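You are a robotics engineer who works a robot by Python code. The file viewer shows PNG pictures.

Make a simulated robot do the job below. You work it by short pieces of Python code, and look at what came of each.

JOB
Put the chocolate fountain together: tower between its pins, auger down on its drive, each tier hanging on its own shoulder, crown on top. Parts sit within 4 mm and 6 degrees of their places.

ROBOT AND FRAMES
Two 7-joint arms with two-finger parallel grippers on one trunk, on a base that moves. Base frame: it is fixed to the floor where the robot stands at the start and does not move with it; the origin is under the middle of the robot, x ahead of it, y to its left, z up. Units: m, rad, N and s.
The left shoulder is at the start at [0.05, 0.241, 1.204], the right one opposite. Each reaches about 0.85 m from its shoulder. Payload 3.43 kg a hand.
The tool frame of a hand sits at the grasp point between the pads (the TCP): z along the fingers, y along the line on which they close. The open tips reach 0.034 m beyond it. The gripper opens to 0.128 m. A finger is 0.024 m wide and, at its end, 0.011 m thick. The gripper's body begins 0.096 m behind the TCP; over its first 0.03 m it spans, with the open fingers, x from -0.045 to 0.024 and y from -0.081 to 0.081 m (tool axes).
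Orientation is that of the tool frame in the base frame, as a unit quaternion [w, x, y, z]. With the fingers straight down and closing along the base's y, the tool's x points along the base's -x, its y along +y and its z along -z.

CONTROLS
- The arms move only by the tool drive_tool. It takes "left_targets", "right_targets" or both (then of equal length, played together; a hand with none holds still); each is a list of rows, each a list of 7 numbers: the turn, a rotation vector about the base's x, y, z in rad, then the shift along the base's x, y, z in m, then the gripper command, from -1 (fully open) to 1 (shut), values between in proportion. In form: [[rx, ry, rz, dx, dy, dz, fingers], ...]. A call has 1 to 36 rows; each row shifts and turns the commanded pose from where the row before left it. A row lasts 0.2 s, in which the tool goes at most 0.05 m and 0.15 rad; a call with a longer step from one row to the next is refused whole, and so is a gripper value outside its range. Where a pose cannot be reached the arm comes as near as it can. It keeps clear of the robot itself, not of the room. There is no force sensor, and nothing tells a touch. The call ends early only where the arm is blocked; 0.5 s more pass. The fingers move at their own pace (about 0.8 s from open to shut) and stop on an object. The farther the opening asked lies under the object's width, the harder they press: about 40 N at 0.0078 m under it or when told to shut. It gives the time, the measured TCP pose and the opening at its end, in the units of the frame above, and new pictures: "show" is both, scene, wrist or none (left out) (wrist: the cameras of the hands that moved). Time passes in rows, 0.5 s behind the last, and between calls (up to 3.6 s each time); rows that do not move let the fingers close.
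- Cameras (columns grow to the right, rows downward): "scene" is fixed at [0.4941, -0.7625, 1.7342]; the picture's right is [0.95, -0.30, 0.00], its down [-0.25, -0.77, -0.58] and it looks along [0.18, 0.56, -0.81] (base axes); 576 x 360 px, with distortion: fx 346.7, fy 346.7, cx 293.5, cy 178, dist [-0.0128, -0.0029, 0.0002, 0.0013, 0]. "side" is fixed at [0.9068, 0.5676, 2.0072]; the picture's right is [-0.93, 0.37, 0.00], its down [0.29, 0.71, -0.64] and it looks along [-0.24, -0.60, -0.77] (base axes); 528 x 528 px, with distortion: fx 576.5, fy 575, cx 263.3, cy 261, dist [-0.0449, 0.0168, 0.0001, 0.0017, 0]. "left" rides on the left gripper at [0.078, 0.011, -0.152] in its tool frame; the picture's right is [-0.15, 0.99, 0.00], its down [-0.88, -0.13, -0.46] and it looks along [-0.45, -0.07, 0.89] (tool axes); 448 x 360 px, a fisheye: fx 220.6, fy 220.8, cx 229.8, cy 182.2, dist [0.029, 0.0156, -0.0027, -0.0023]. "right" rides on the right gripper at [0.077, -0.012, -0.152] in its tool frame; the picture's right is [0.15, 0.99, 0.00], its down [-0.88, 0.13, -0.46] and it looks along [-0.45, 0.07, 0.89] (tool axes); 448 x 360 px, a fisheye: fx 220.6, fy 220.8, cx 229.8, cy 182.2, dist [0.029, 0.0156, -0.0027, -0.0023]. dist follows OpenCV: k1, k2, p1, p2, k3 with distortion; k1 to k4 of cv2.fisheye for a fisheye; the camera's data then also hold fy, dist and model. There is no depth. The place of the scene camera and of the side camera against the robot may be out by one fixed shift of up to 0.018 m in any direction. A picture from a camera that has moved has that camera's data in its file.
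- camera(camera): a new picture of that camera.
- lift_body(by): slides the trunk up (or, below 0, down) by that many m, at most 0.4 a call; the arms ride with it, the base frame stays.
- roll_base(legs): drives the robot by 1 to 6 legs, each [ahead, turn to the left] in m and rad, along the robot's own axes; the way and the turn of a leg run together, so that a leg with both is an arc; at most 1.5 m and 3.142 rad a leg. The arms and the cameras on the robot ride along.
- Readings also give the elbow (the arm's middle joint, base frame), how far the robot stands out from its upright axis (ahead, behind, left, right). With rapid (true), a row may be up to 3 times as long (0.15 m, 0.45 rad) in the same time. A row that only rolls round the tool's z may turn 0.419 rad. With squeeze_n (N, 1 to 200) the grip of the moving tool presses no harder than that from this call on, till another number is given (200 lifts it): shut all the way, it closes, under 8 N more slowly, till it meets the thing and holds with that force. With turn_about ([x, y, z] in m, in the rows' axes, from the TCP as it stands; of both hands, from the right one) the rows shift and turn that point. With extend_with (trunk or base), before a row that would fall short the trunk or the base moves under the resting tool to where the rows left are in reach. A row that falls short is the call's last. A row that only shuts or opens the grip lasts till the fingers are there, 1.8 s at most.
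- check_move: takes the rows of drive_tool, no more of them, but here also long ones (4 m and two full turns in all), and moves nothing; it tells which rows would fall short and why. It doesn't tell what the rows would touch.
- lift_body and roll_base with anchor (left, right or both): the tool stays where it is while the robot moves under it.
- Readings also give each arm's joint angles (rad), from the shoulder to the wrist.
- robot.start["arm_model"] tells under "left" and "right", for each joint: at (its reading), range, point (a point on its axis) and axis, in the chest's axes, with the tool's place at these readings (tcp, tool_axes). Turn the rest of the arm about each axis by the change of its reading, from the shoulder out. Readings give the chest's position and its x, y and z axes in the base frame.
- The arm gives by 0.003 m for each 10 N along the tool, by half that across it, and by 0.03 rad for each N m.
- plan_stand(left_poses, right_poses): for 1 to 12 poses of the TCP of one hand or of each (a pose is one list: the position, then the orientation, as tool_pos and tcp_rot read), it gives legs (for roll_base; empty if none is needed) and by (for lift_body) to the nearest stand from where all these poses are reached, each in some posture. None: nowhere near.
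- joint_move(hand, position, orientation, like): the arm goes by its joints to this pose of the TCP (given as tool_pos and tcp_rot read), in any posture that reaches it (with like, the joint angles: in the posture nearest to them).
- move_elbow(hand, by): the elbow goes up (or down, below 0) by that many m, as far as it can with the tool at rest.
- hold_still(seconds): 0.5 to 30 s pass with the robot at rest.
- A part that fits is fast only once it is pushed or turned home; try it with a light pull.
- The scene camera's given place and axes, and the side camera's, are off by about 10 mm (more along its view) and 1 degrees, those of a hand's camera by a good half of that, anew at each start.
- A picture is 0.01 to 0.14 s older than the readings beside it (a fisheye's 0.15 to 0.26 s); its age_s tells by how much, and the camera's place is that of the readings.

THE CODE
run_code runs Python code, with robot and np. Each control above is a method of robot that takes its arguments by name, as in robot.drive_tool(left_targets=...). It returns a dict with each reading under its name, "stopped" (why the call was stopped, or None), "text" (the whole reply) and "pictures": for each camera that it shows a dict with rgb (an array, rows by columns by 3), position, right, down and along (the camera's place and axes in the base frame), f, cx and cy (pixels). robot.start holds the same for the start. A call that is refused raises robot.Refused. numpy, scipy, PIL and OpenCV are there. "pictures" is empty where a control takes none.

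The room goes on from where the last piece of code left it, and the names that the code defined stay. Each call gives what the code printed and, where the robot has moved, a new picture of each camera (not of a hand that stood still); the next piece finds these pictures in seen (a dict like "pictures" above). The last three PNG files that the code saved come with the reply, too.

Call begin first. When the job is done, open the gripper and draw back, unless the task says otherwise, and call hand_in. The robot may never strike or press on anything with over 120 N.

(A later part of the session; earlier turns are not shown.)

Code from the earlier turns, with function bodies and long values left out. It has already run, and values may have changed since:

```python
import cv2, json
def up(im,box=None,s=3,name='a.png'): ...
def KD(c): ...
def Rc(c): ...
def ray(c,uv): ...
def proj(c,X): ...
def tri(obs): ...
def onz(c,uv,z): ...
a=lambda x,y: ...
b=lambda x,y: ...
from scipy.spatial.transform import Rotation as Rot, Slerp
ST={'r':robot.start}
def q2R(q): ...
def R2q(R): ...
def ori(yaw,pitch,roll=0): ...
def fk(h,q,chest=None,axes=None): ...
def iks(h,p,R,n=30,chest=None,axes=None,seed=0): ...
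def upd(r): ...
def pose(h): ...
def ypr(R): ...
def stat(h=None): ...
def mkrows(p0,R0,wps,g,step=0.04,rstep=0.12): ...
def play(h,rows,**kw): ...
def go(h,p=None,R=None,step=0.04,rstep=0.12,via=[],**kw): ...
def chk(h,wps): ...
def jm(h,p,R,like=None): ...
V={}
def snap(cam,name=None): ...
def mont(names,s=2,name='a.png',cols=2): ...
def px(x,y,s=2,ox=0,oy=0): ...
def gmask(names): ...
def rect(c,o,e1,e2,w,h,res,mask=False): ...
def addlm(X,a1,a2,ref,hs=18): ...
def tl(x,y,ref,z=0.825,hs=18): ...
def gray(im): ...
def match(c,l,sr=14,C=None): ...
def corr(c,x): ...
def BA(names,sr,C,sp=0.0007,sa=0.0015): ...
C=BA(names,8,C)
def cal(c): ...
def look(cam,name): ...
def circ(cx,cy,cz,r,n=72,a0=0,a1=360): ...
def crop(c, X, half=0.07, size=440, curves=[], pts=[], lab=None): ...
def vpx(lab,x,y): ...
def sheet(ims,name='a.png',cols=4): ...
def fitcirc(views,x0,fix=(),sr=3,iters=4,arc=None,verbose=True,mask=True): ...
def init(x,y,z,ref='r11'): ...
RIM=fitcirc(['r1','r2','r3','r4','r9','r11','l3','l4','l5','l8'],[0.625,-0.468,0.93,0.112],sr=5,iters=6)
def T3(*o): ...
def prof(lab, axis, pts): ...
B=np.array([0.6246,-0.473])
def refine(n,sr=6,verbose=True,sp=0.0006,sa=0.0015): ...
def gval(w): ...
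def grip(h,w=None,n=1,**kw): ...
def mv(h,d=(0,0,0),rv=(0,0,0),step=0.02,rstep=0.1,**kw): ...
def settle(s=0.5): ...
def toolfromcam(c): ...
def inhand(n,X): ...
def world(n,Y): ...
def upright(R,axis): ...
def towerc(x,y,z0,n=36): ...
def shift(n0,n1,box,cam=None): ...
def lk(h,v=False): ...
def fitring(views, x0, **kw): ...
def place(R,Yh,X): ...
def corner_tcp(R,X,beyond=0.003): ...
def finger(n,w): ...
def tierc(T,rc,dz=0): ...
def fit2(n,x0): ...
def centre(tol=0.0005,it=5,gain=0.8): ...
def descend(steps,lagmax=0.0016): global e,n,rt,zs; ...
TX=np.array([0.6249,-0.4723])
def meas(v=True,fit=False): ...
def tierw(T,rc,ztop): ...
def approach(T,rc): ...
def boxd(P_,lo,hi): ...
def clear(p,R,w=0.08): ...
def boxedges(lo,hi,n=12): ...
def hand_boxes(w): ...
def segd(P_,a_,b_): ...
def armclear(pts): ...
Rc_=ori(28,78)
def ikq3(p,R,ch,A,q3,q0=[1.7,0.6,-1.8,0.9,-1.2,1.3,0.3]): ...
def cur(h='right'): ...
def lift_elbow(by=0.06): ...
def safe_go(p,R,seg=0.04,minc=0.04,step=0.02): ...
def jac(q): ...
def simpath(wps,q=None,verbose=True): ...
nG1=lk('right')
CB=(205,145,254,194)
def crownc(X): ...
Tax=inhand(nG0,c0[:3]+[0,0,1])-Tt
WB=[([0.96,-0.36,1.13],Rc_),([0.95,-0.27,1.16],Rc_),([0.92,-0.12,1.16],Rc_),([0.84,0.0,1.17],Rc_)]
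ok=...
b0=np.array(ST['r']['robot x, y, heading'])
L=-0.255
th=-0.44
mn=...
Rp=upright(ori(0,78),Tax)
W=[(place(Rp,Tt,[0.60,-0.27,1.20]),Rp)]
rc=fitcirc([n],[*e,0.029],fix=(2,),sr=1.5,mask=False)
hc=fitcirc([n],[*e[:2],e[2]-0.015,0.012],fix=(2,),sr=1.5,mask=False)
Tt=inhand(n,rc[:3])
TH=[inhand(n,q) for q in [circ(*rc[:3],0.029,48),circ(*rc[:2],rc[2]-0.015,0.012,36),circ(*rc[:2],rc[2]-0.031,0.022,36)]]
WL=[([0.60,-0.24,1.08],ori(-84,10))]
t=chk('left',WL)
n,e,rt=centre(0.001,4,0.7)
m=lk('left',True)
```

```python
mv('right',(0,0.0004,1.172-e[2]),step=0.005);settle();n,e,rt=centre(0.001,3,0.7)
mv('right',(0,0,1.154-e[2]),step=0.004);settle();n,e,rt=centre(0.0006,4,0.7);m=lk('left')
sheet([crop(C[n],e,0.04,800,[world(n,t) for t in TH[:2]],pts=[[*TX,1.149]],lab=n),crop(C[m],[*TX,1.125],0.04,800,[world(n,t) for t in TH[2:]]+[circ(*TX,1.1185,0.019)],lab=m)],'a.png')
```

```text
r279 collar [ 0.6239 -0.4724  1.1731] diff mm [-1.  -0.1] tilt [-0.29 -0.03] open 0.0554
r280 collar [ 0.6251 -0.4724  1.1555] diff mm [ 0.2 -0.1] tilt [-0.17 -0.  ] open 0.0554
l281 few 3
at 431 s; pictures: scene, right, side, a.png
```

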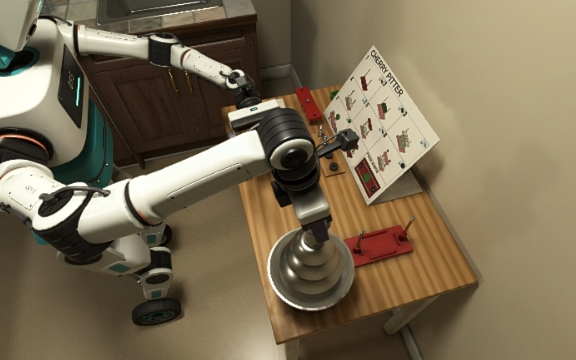

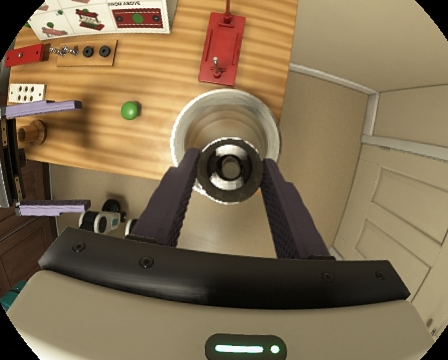

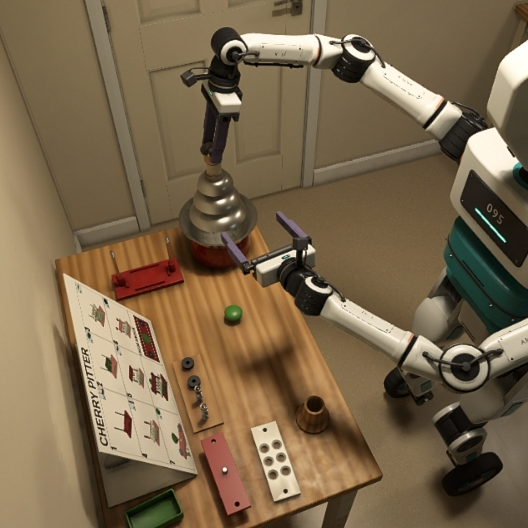

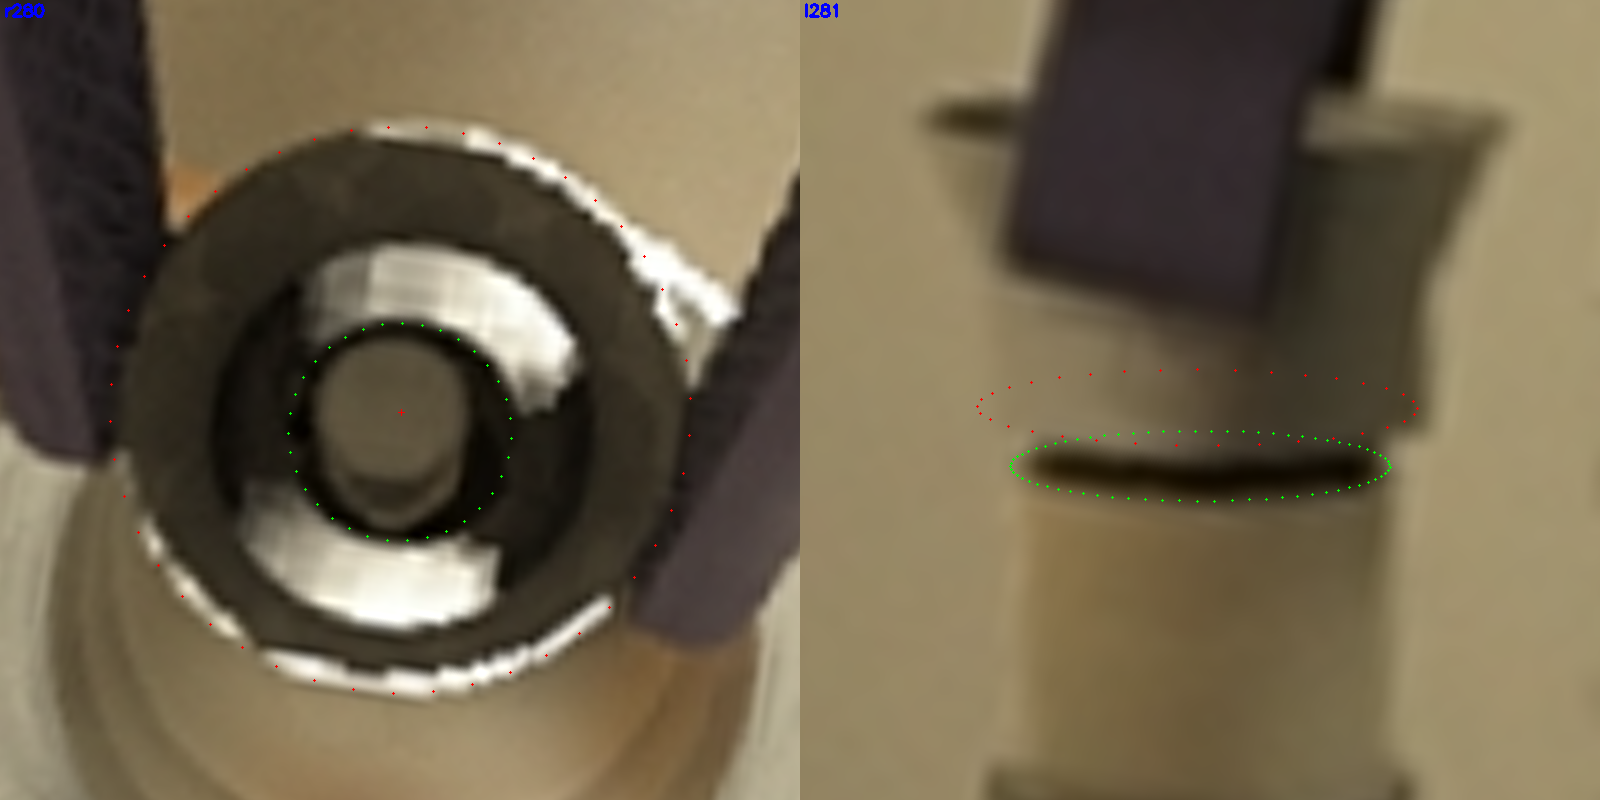

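```python
TX0=TX.copy();TX=TX0+[0.0005,0];rt=np.r_[TX,1.1185,0.018];zs=e[2];RB=(200,140,260,200)
descend([0.003,0.003,0.002,0.002,0.003,0.002,0.002,0.002,0.002,0.002,0.002])
m=lk('left')
sheet([crop(C[n],e,0.04,800,[world(n,t) for t in TH[:2]],pts=[[*TX,1.149]],lab=n),crop(C[m],[*TX,1.125],0.04,800,[world(n,t) for t in TH[::2]]+[circ(*TX0,1.1185,0.019)],lab=m)],'a.png')
```

```text
r282 collar [ 0.6246 -0.4728  1.1509] diff mm [-0.8 -0.5] tilt [-0.31 -0.07] open 0.0554
   cmd z 1.1525 [-0.01  0.06  0.98]
r283 collar [ 0.6253 -0.4718  1.148 ] diff mm [-0.1  0.5] tilt [-0.25 -0.05] open 0.0554
   cmd z 1.1495 [0.05 0.03 0.98]
r284 collar [ 0.6254 -0.4728  1.1456] diff mm [-0.  -0.5] tilt [-0.28 -0.08] open 0.0554
   cmd z 1.1475 [-0.01  0.02  0.99]
r285 collar [ 0.6245 -0.4726  1.1448] diff mm [-0.9 -0.3] tilt [-0.33 -0.  ] open 0.0554
   cmd z 1.1455 [-0.05  0.08  0.98]
r286 collar [ 0.6262 -0.4723  1.1414] diff mm [0.8 0. ] tilt [-0.19 -0.  ] open 0.0554
   cmd z 1.1425 [-0.02  0.07  0.97]
r287 collar [ 0.6259 -0.472   1.139 ] diff mm [0.5 0.3] tilt [-0.26 -0.05] open 0.0554
   cmd z 1.1405 [0.   0.04 0.98]
r288 collar [ 0.6258 -0.472   1.139 ] diff mm [0.4 0.3] tilt [-0.28 -0.02] open 0.0554
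   cmd z 1.1385 [0.02 0.01 0.99]
r289 collar [ 0.6254 -0.4717  1.1386] diff mm [0.  0.6] tilt [-0.47  0.02] open 0.0554
   cmd z 1.1365 [0.05 0.13 0.98]
lag/shift
l290 few 3
at 440 s; pictures: scene, right, side, a.png
```

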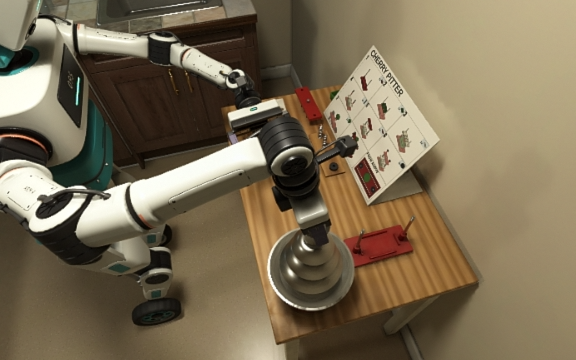

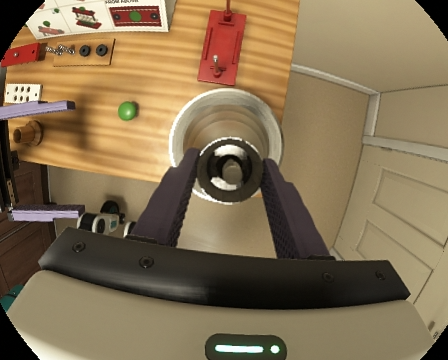

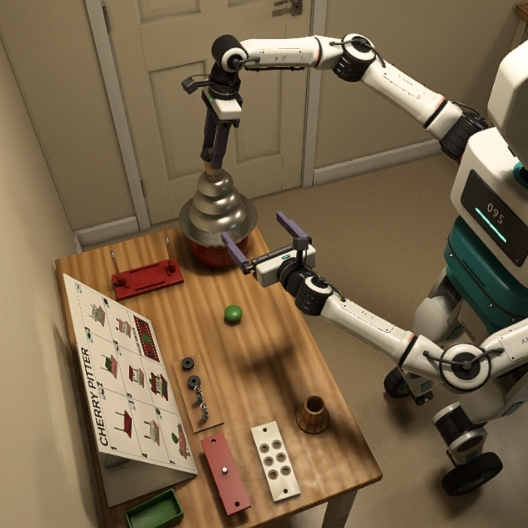

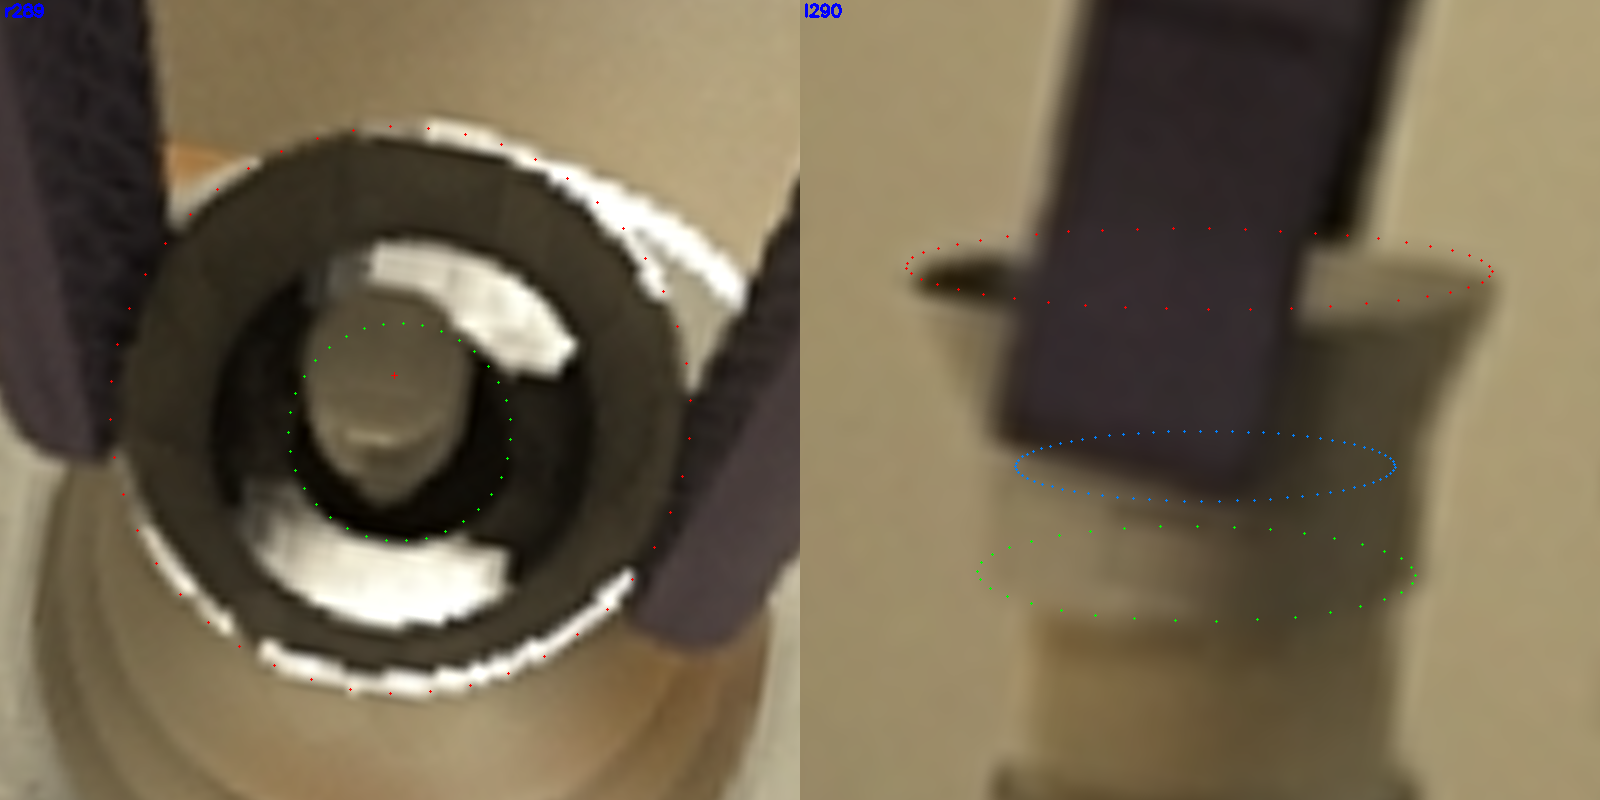

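```python
TX=TX0
mv('right',(0,0,0.0012));grip('right',0.07);grip('right',0.09);settle()
mv('right',(-0.01,0,0.06),step=0.012);grip('right',0.1283)
go('right',[0.50,-0.47,1.20],ori(0,45),via=[([0.54,-0.47,1.23],ori(0,65))],step=0.03);settle();stat('right');n1=lk('right',True)
go('right',[0.46,-0.49,1.10],ori(5,25),step=0.03);settle();stat('right');n2=lk('right',True);m=lk('left')
go('left',[0.595,-0.245,1.10],ori(-80,22));settle();m2=lk('left',True)
CRN=fitcirc([n1,n2,m2],[*TX,1.138,0.0285],sr=1.5)
fin=[fitcirc([n2,m,m2],[*TX,z,r],sr=1.5,arc=(-95,95)) for z,r in[(1.044,0.046),(0.9945,0.06),(0.9435,0.075)]]
RIM2=fitcirc([n1,n2,m2],RIM,sr=2,arc=(-110,110));print('basin before',RIM)
mod=[circ(*TX,1.138,0.029),circ(*TX,1.107,0.022),circ(*TX,1.044,0.046),circ(*TX,0.9945,0.06),circ(*TX,0.9435,0.075)]
sheet([crop(C[k],[*TX,1.04],0.14,600,mod,pts=[[*B,1.149]],lab=k) for k in(n1,n2,m)],'a.png')
sheet([crop(C[k],[*TX,1.11],0.055,600,lab=k) for k in(n1,n2,m)],'b.png')
```

```text
right [ 0.5012 -0.4703  1.2011] ypr [-0.04 44.82  0.11] open 0.1279 q [ 2.56  1.64 -1.93  1.98 -1.65  1.43  0.34] elb [0.103, -0.5518, 1.1948]
base [0.0463, 0.0008, 0.0] chest [0.0443, 0.0004, 1.2032] t 447.4
r291 28 before [-0.57 -0.26] corr [ 1.  -1.4 -0.8 -0.1  0.2 -0.8] res 0.04
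right [ 0.4612 -0.4881  1.098 ] ypr [ 5.31 24.94 -0.01] open 0.1279 q [ 2.55  2.31 -2.06  2.22 -1.78  1.03 -0.12] elb [-0.006, -0.484, 1.0355]
base [0.0463, 0.0007, 0.0] chest [0.0449, 0.0003, 1.2023] t 449.1
r292 28 before [-0.33  0.43] corr [ 0.1  0.1 -3.  -0.1  0.5  0.1] res 0.04
l293 few 3
l294 5 before [0.42 0.67] corr [-1.9  1.2 -0.6  0.3  0.5 -0. ] res 0.03
[ 0.6251 -0.4717  1.1372  0.0288] n 193 med 0.31
[ 0.6253 -0.4721  1.0432  0.046 ] n 166 med 0.21
[ 0.6252 -0.4719  0.9935  0.06  ] n 169 med 0.2
[ 0.6251 -0.4719  0.943   0.075 ] n 169 med 0.2
[ 0.6251 -0.4732  0.9242  0.1052] n 167 med 0.19
basin before [ 0.6249 -0.4729  0.9241  0.1055]
at 450 s; pictures: scene, right, left, side, a.png, b.png
```

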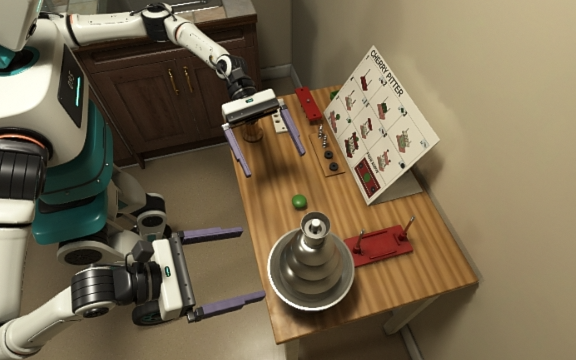

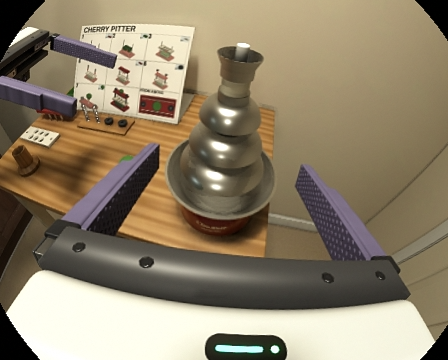

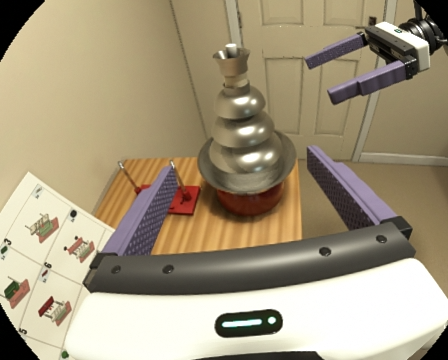

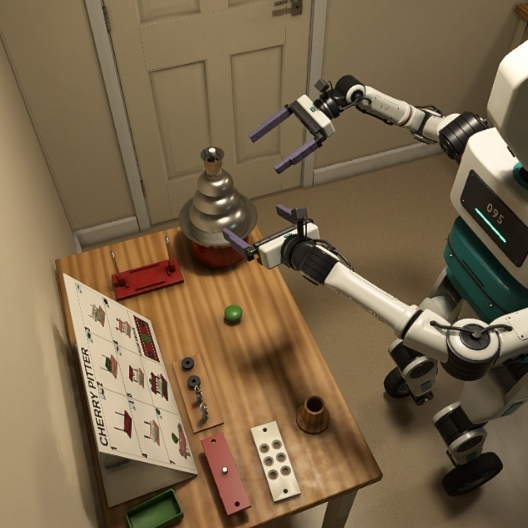

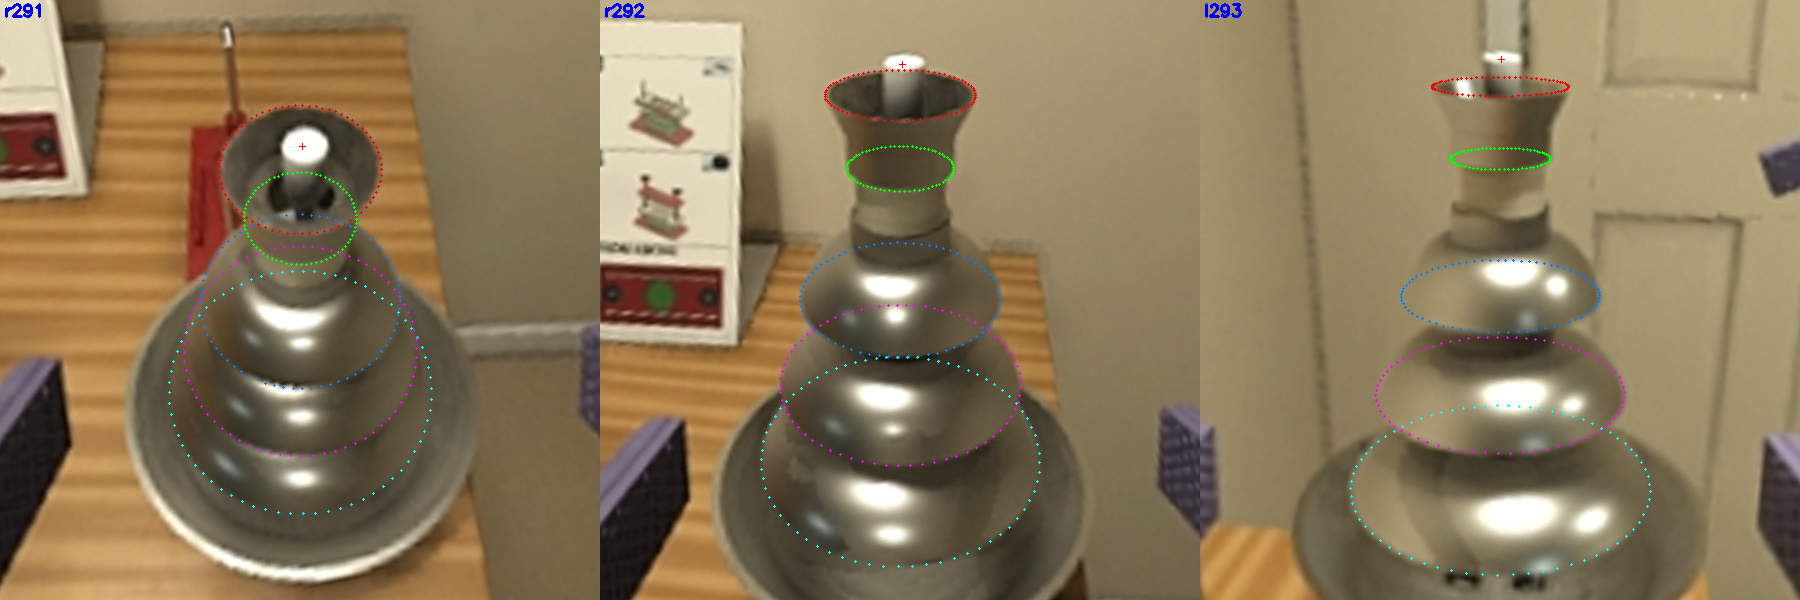

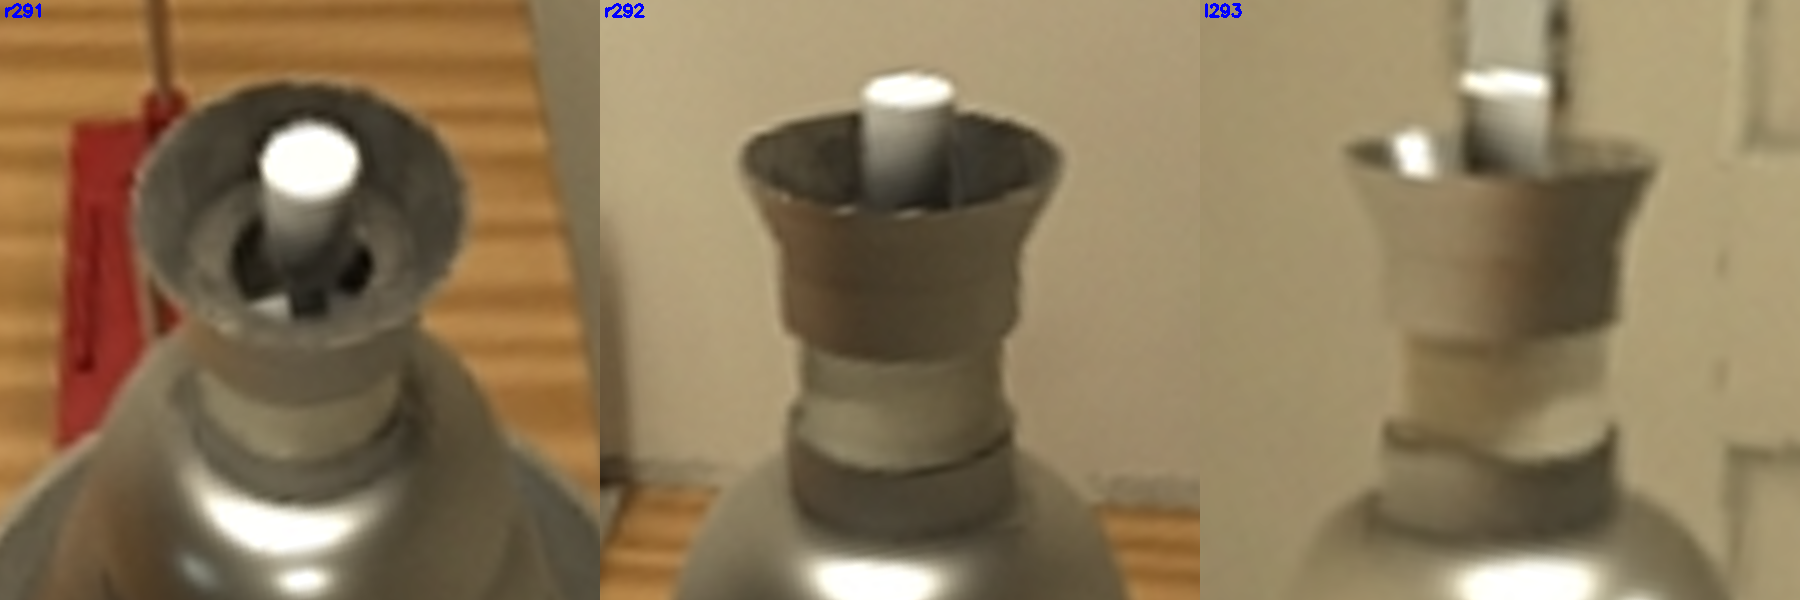

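```python
WL=[([0.55,-0.05,1.18],ori(-65,30)),([0.44,0.14,1.22],ori(-30,40))];t=chk('left',WL);print(t)
if t.startswith('every'): go('left',*WL[-1],via=WL[:-1])
WR=[([0.41,-0.56,1.17],ori(0,45))];t=chk('right',WR);print(t)
if t.startswith('every'): go('right',*WR[0])
settle(3);stat();n=lk('right',True);look('scene','SF');look('side','SdF')
print(fitcirc([n,m2],[*TX,1.138,0.0285],sr=1.5))
f=lambda im,b_,s:cv2.resize(im[b_[1]:b_[3],b_[0]:b_[2]],None,fx=s,fy=s,interpolation=cv2.INTER_CUBIC)
sheet([f(V[k]['rgb'],(210,40,490,350),3) for k in('S','SF')],'a.png');sheet([f(V[k]['rgb'],(50,130,390,528),2.4) for k in('Sd','SdF')],'b.png')
```

```text
every row is in reach
every row is in reach
left [0.4393 0.1389 1.2198] ypr [-29.91  40.3    0.07] open 0.1283 q [ 2.68  1.08 -1.98  2.41 -1.45  1.    0.9 ] elb [0.1736, 0.5065, 1.341]
right [ 0.4106 -0.5608  1.171 ] ypr [ 0.15 45.08 -0.06] open 0.1279 q [ 2.48  1.96 -1.68  1.94 -1.61  1.6  -0.02] elb [0.0388, -0.5371, 1.1202]
base [0.0463, 0.0007, 0.0] chest [0.0458, 0.0003, 1.2019] t 458.1
r295 25 before [-0.67  0.07] corr [ 0.7 -1.4 -2.2 -0.1  0.2 -0.5] res 0.03
[ 0.6266 -0.4726  1.1367  0.0277] n 124 med 0.22
[ 0.6266 -0.4726  1.1367  0.0277]
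at 458 s; pictures: scene, right, left, side, a.png, b.png
```

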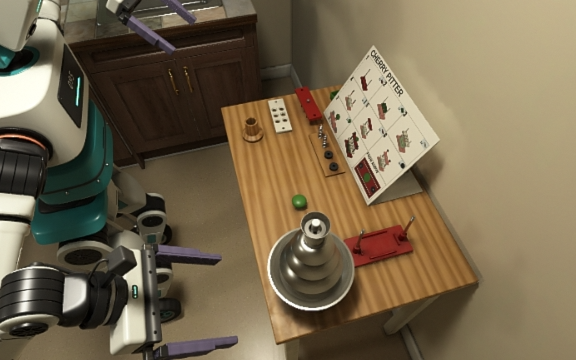

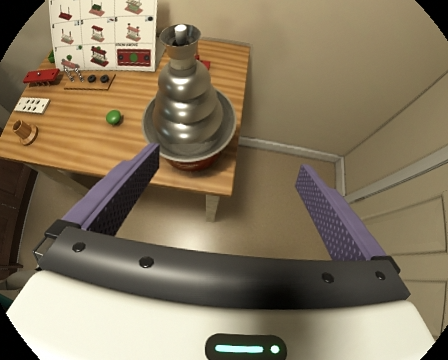

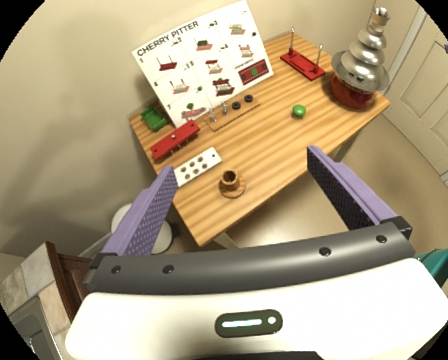

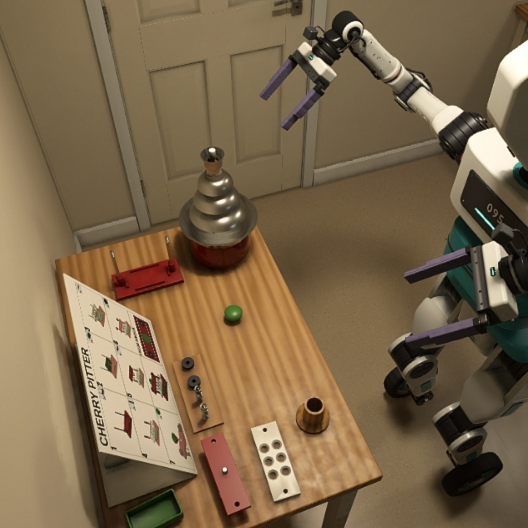

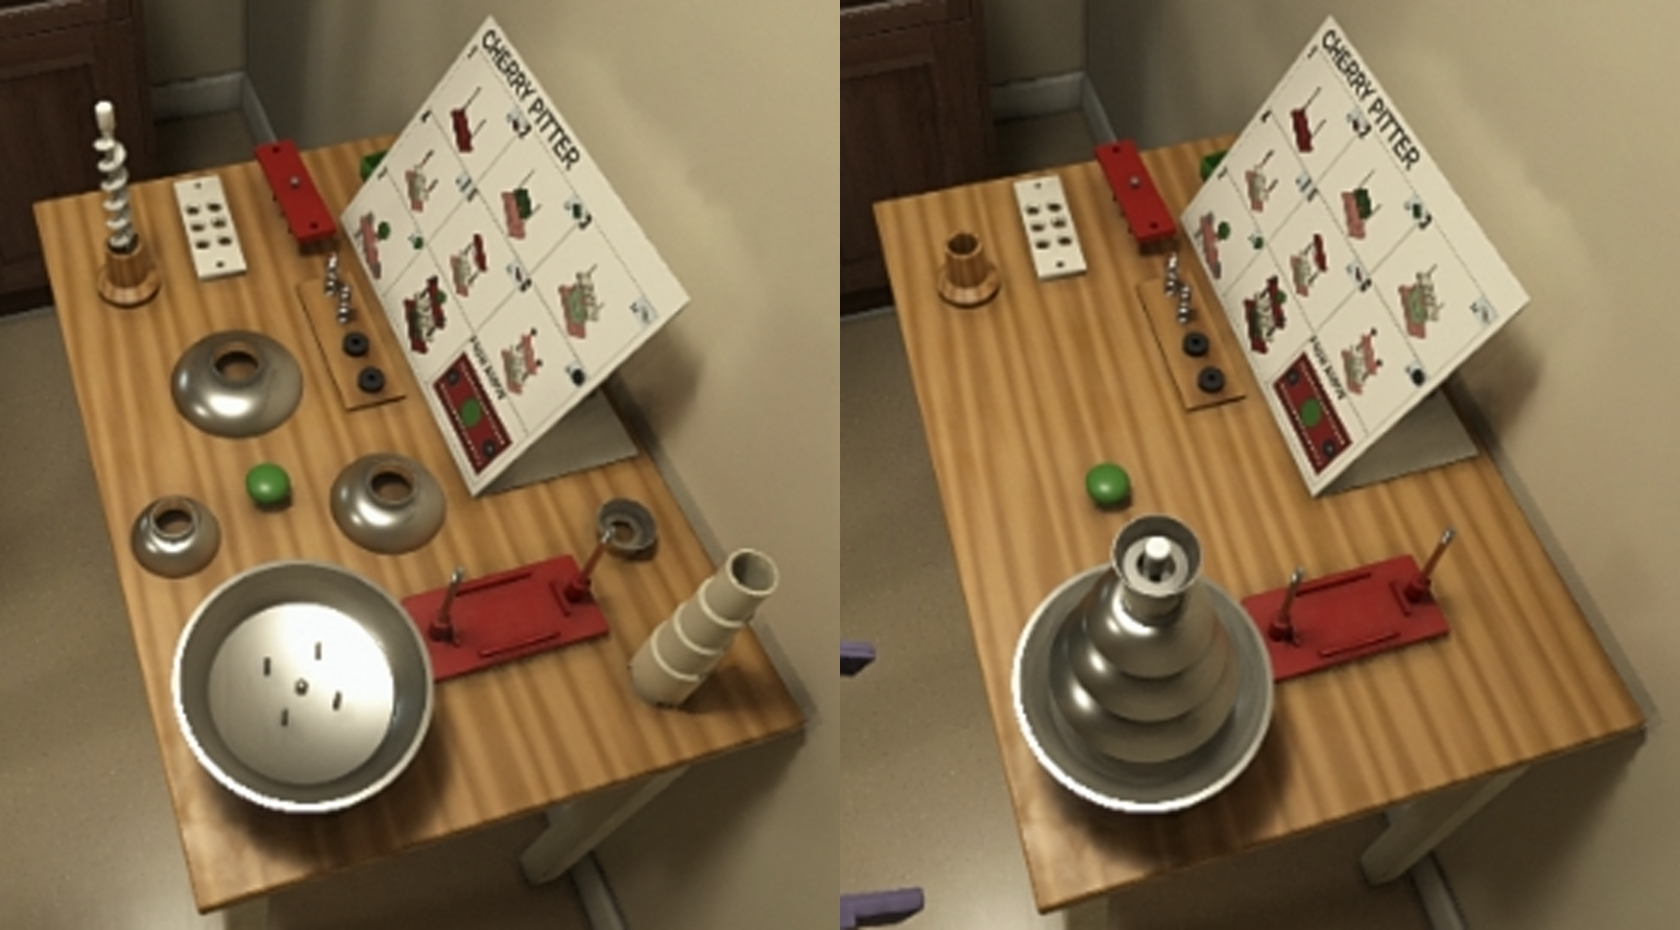

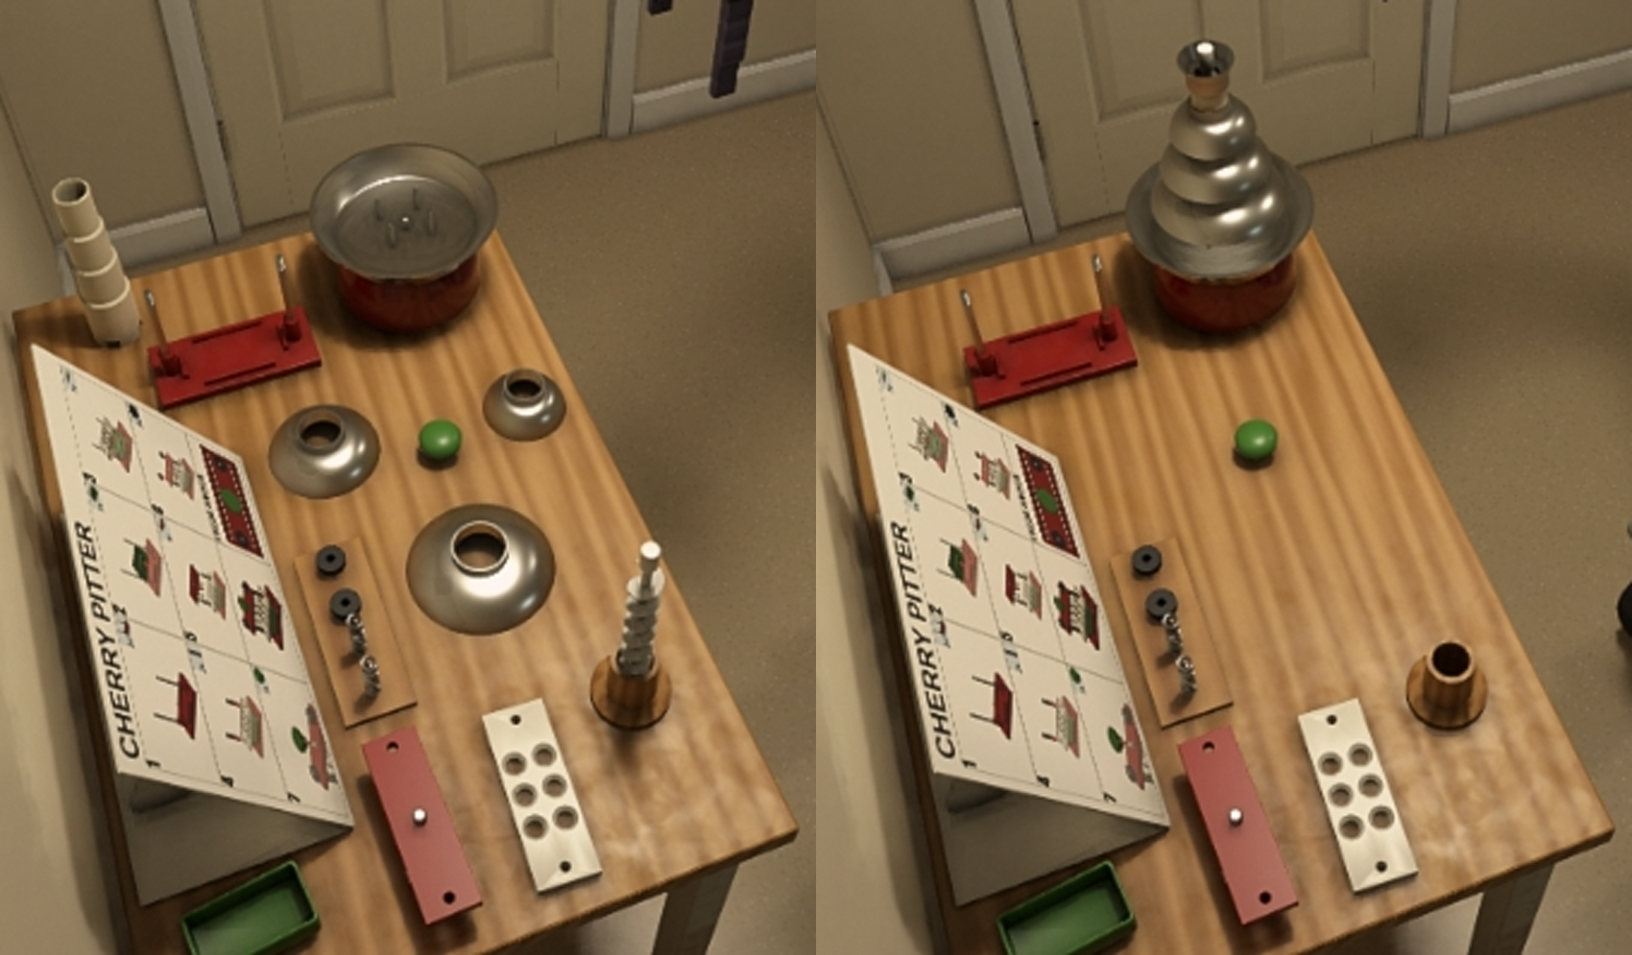

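Request:
hand_in()

```text
Handed in.
```

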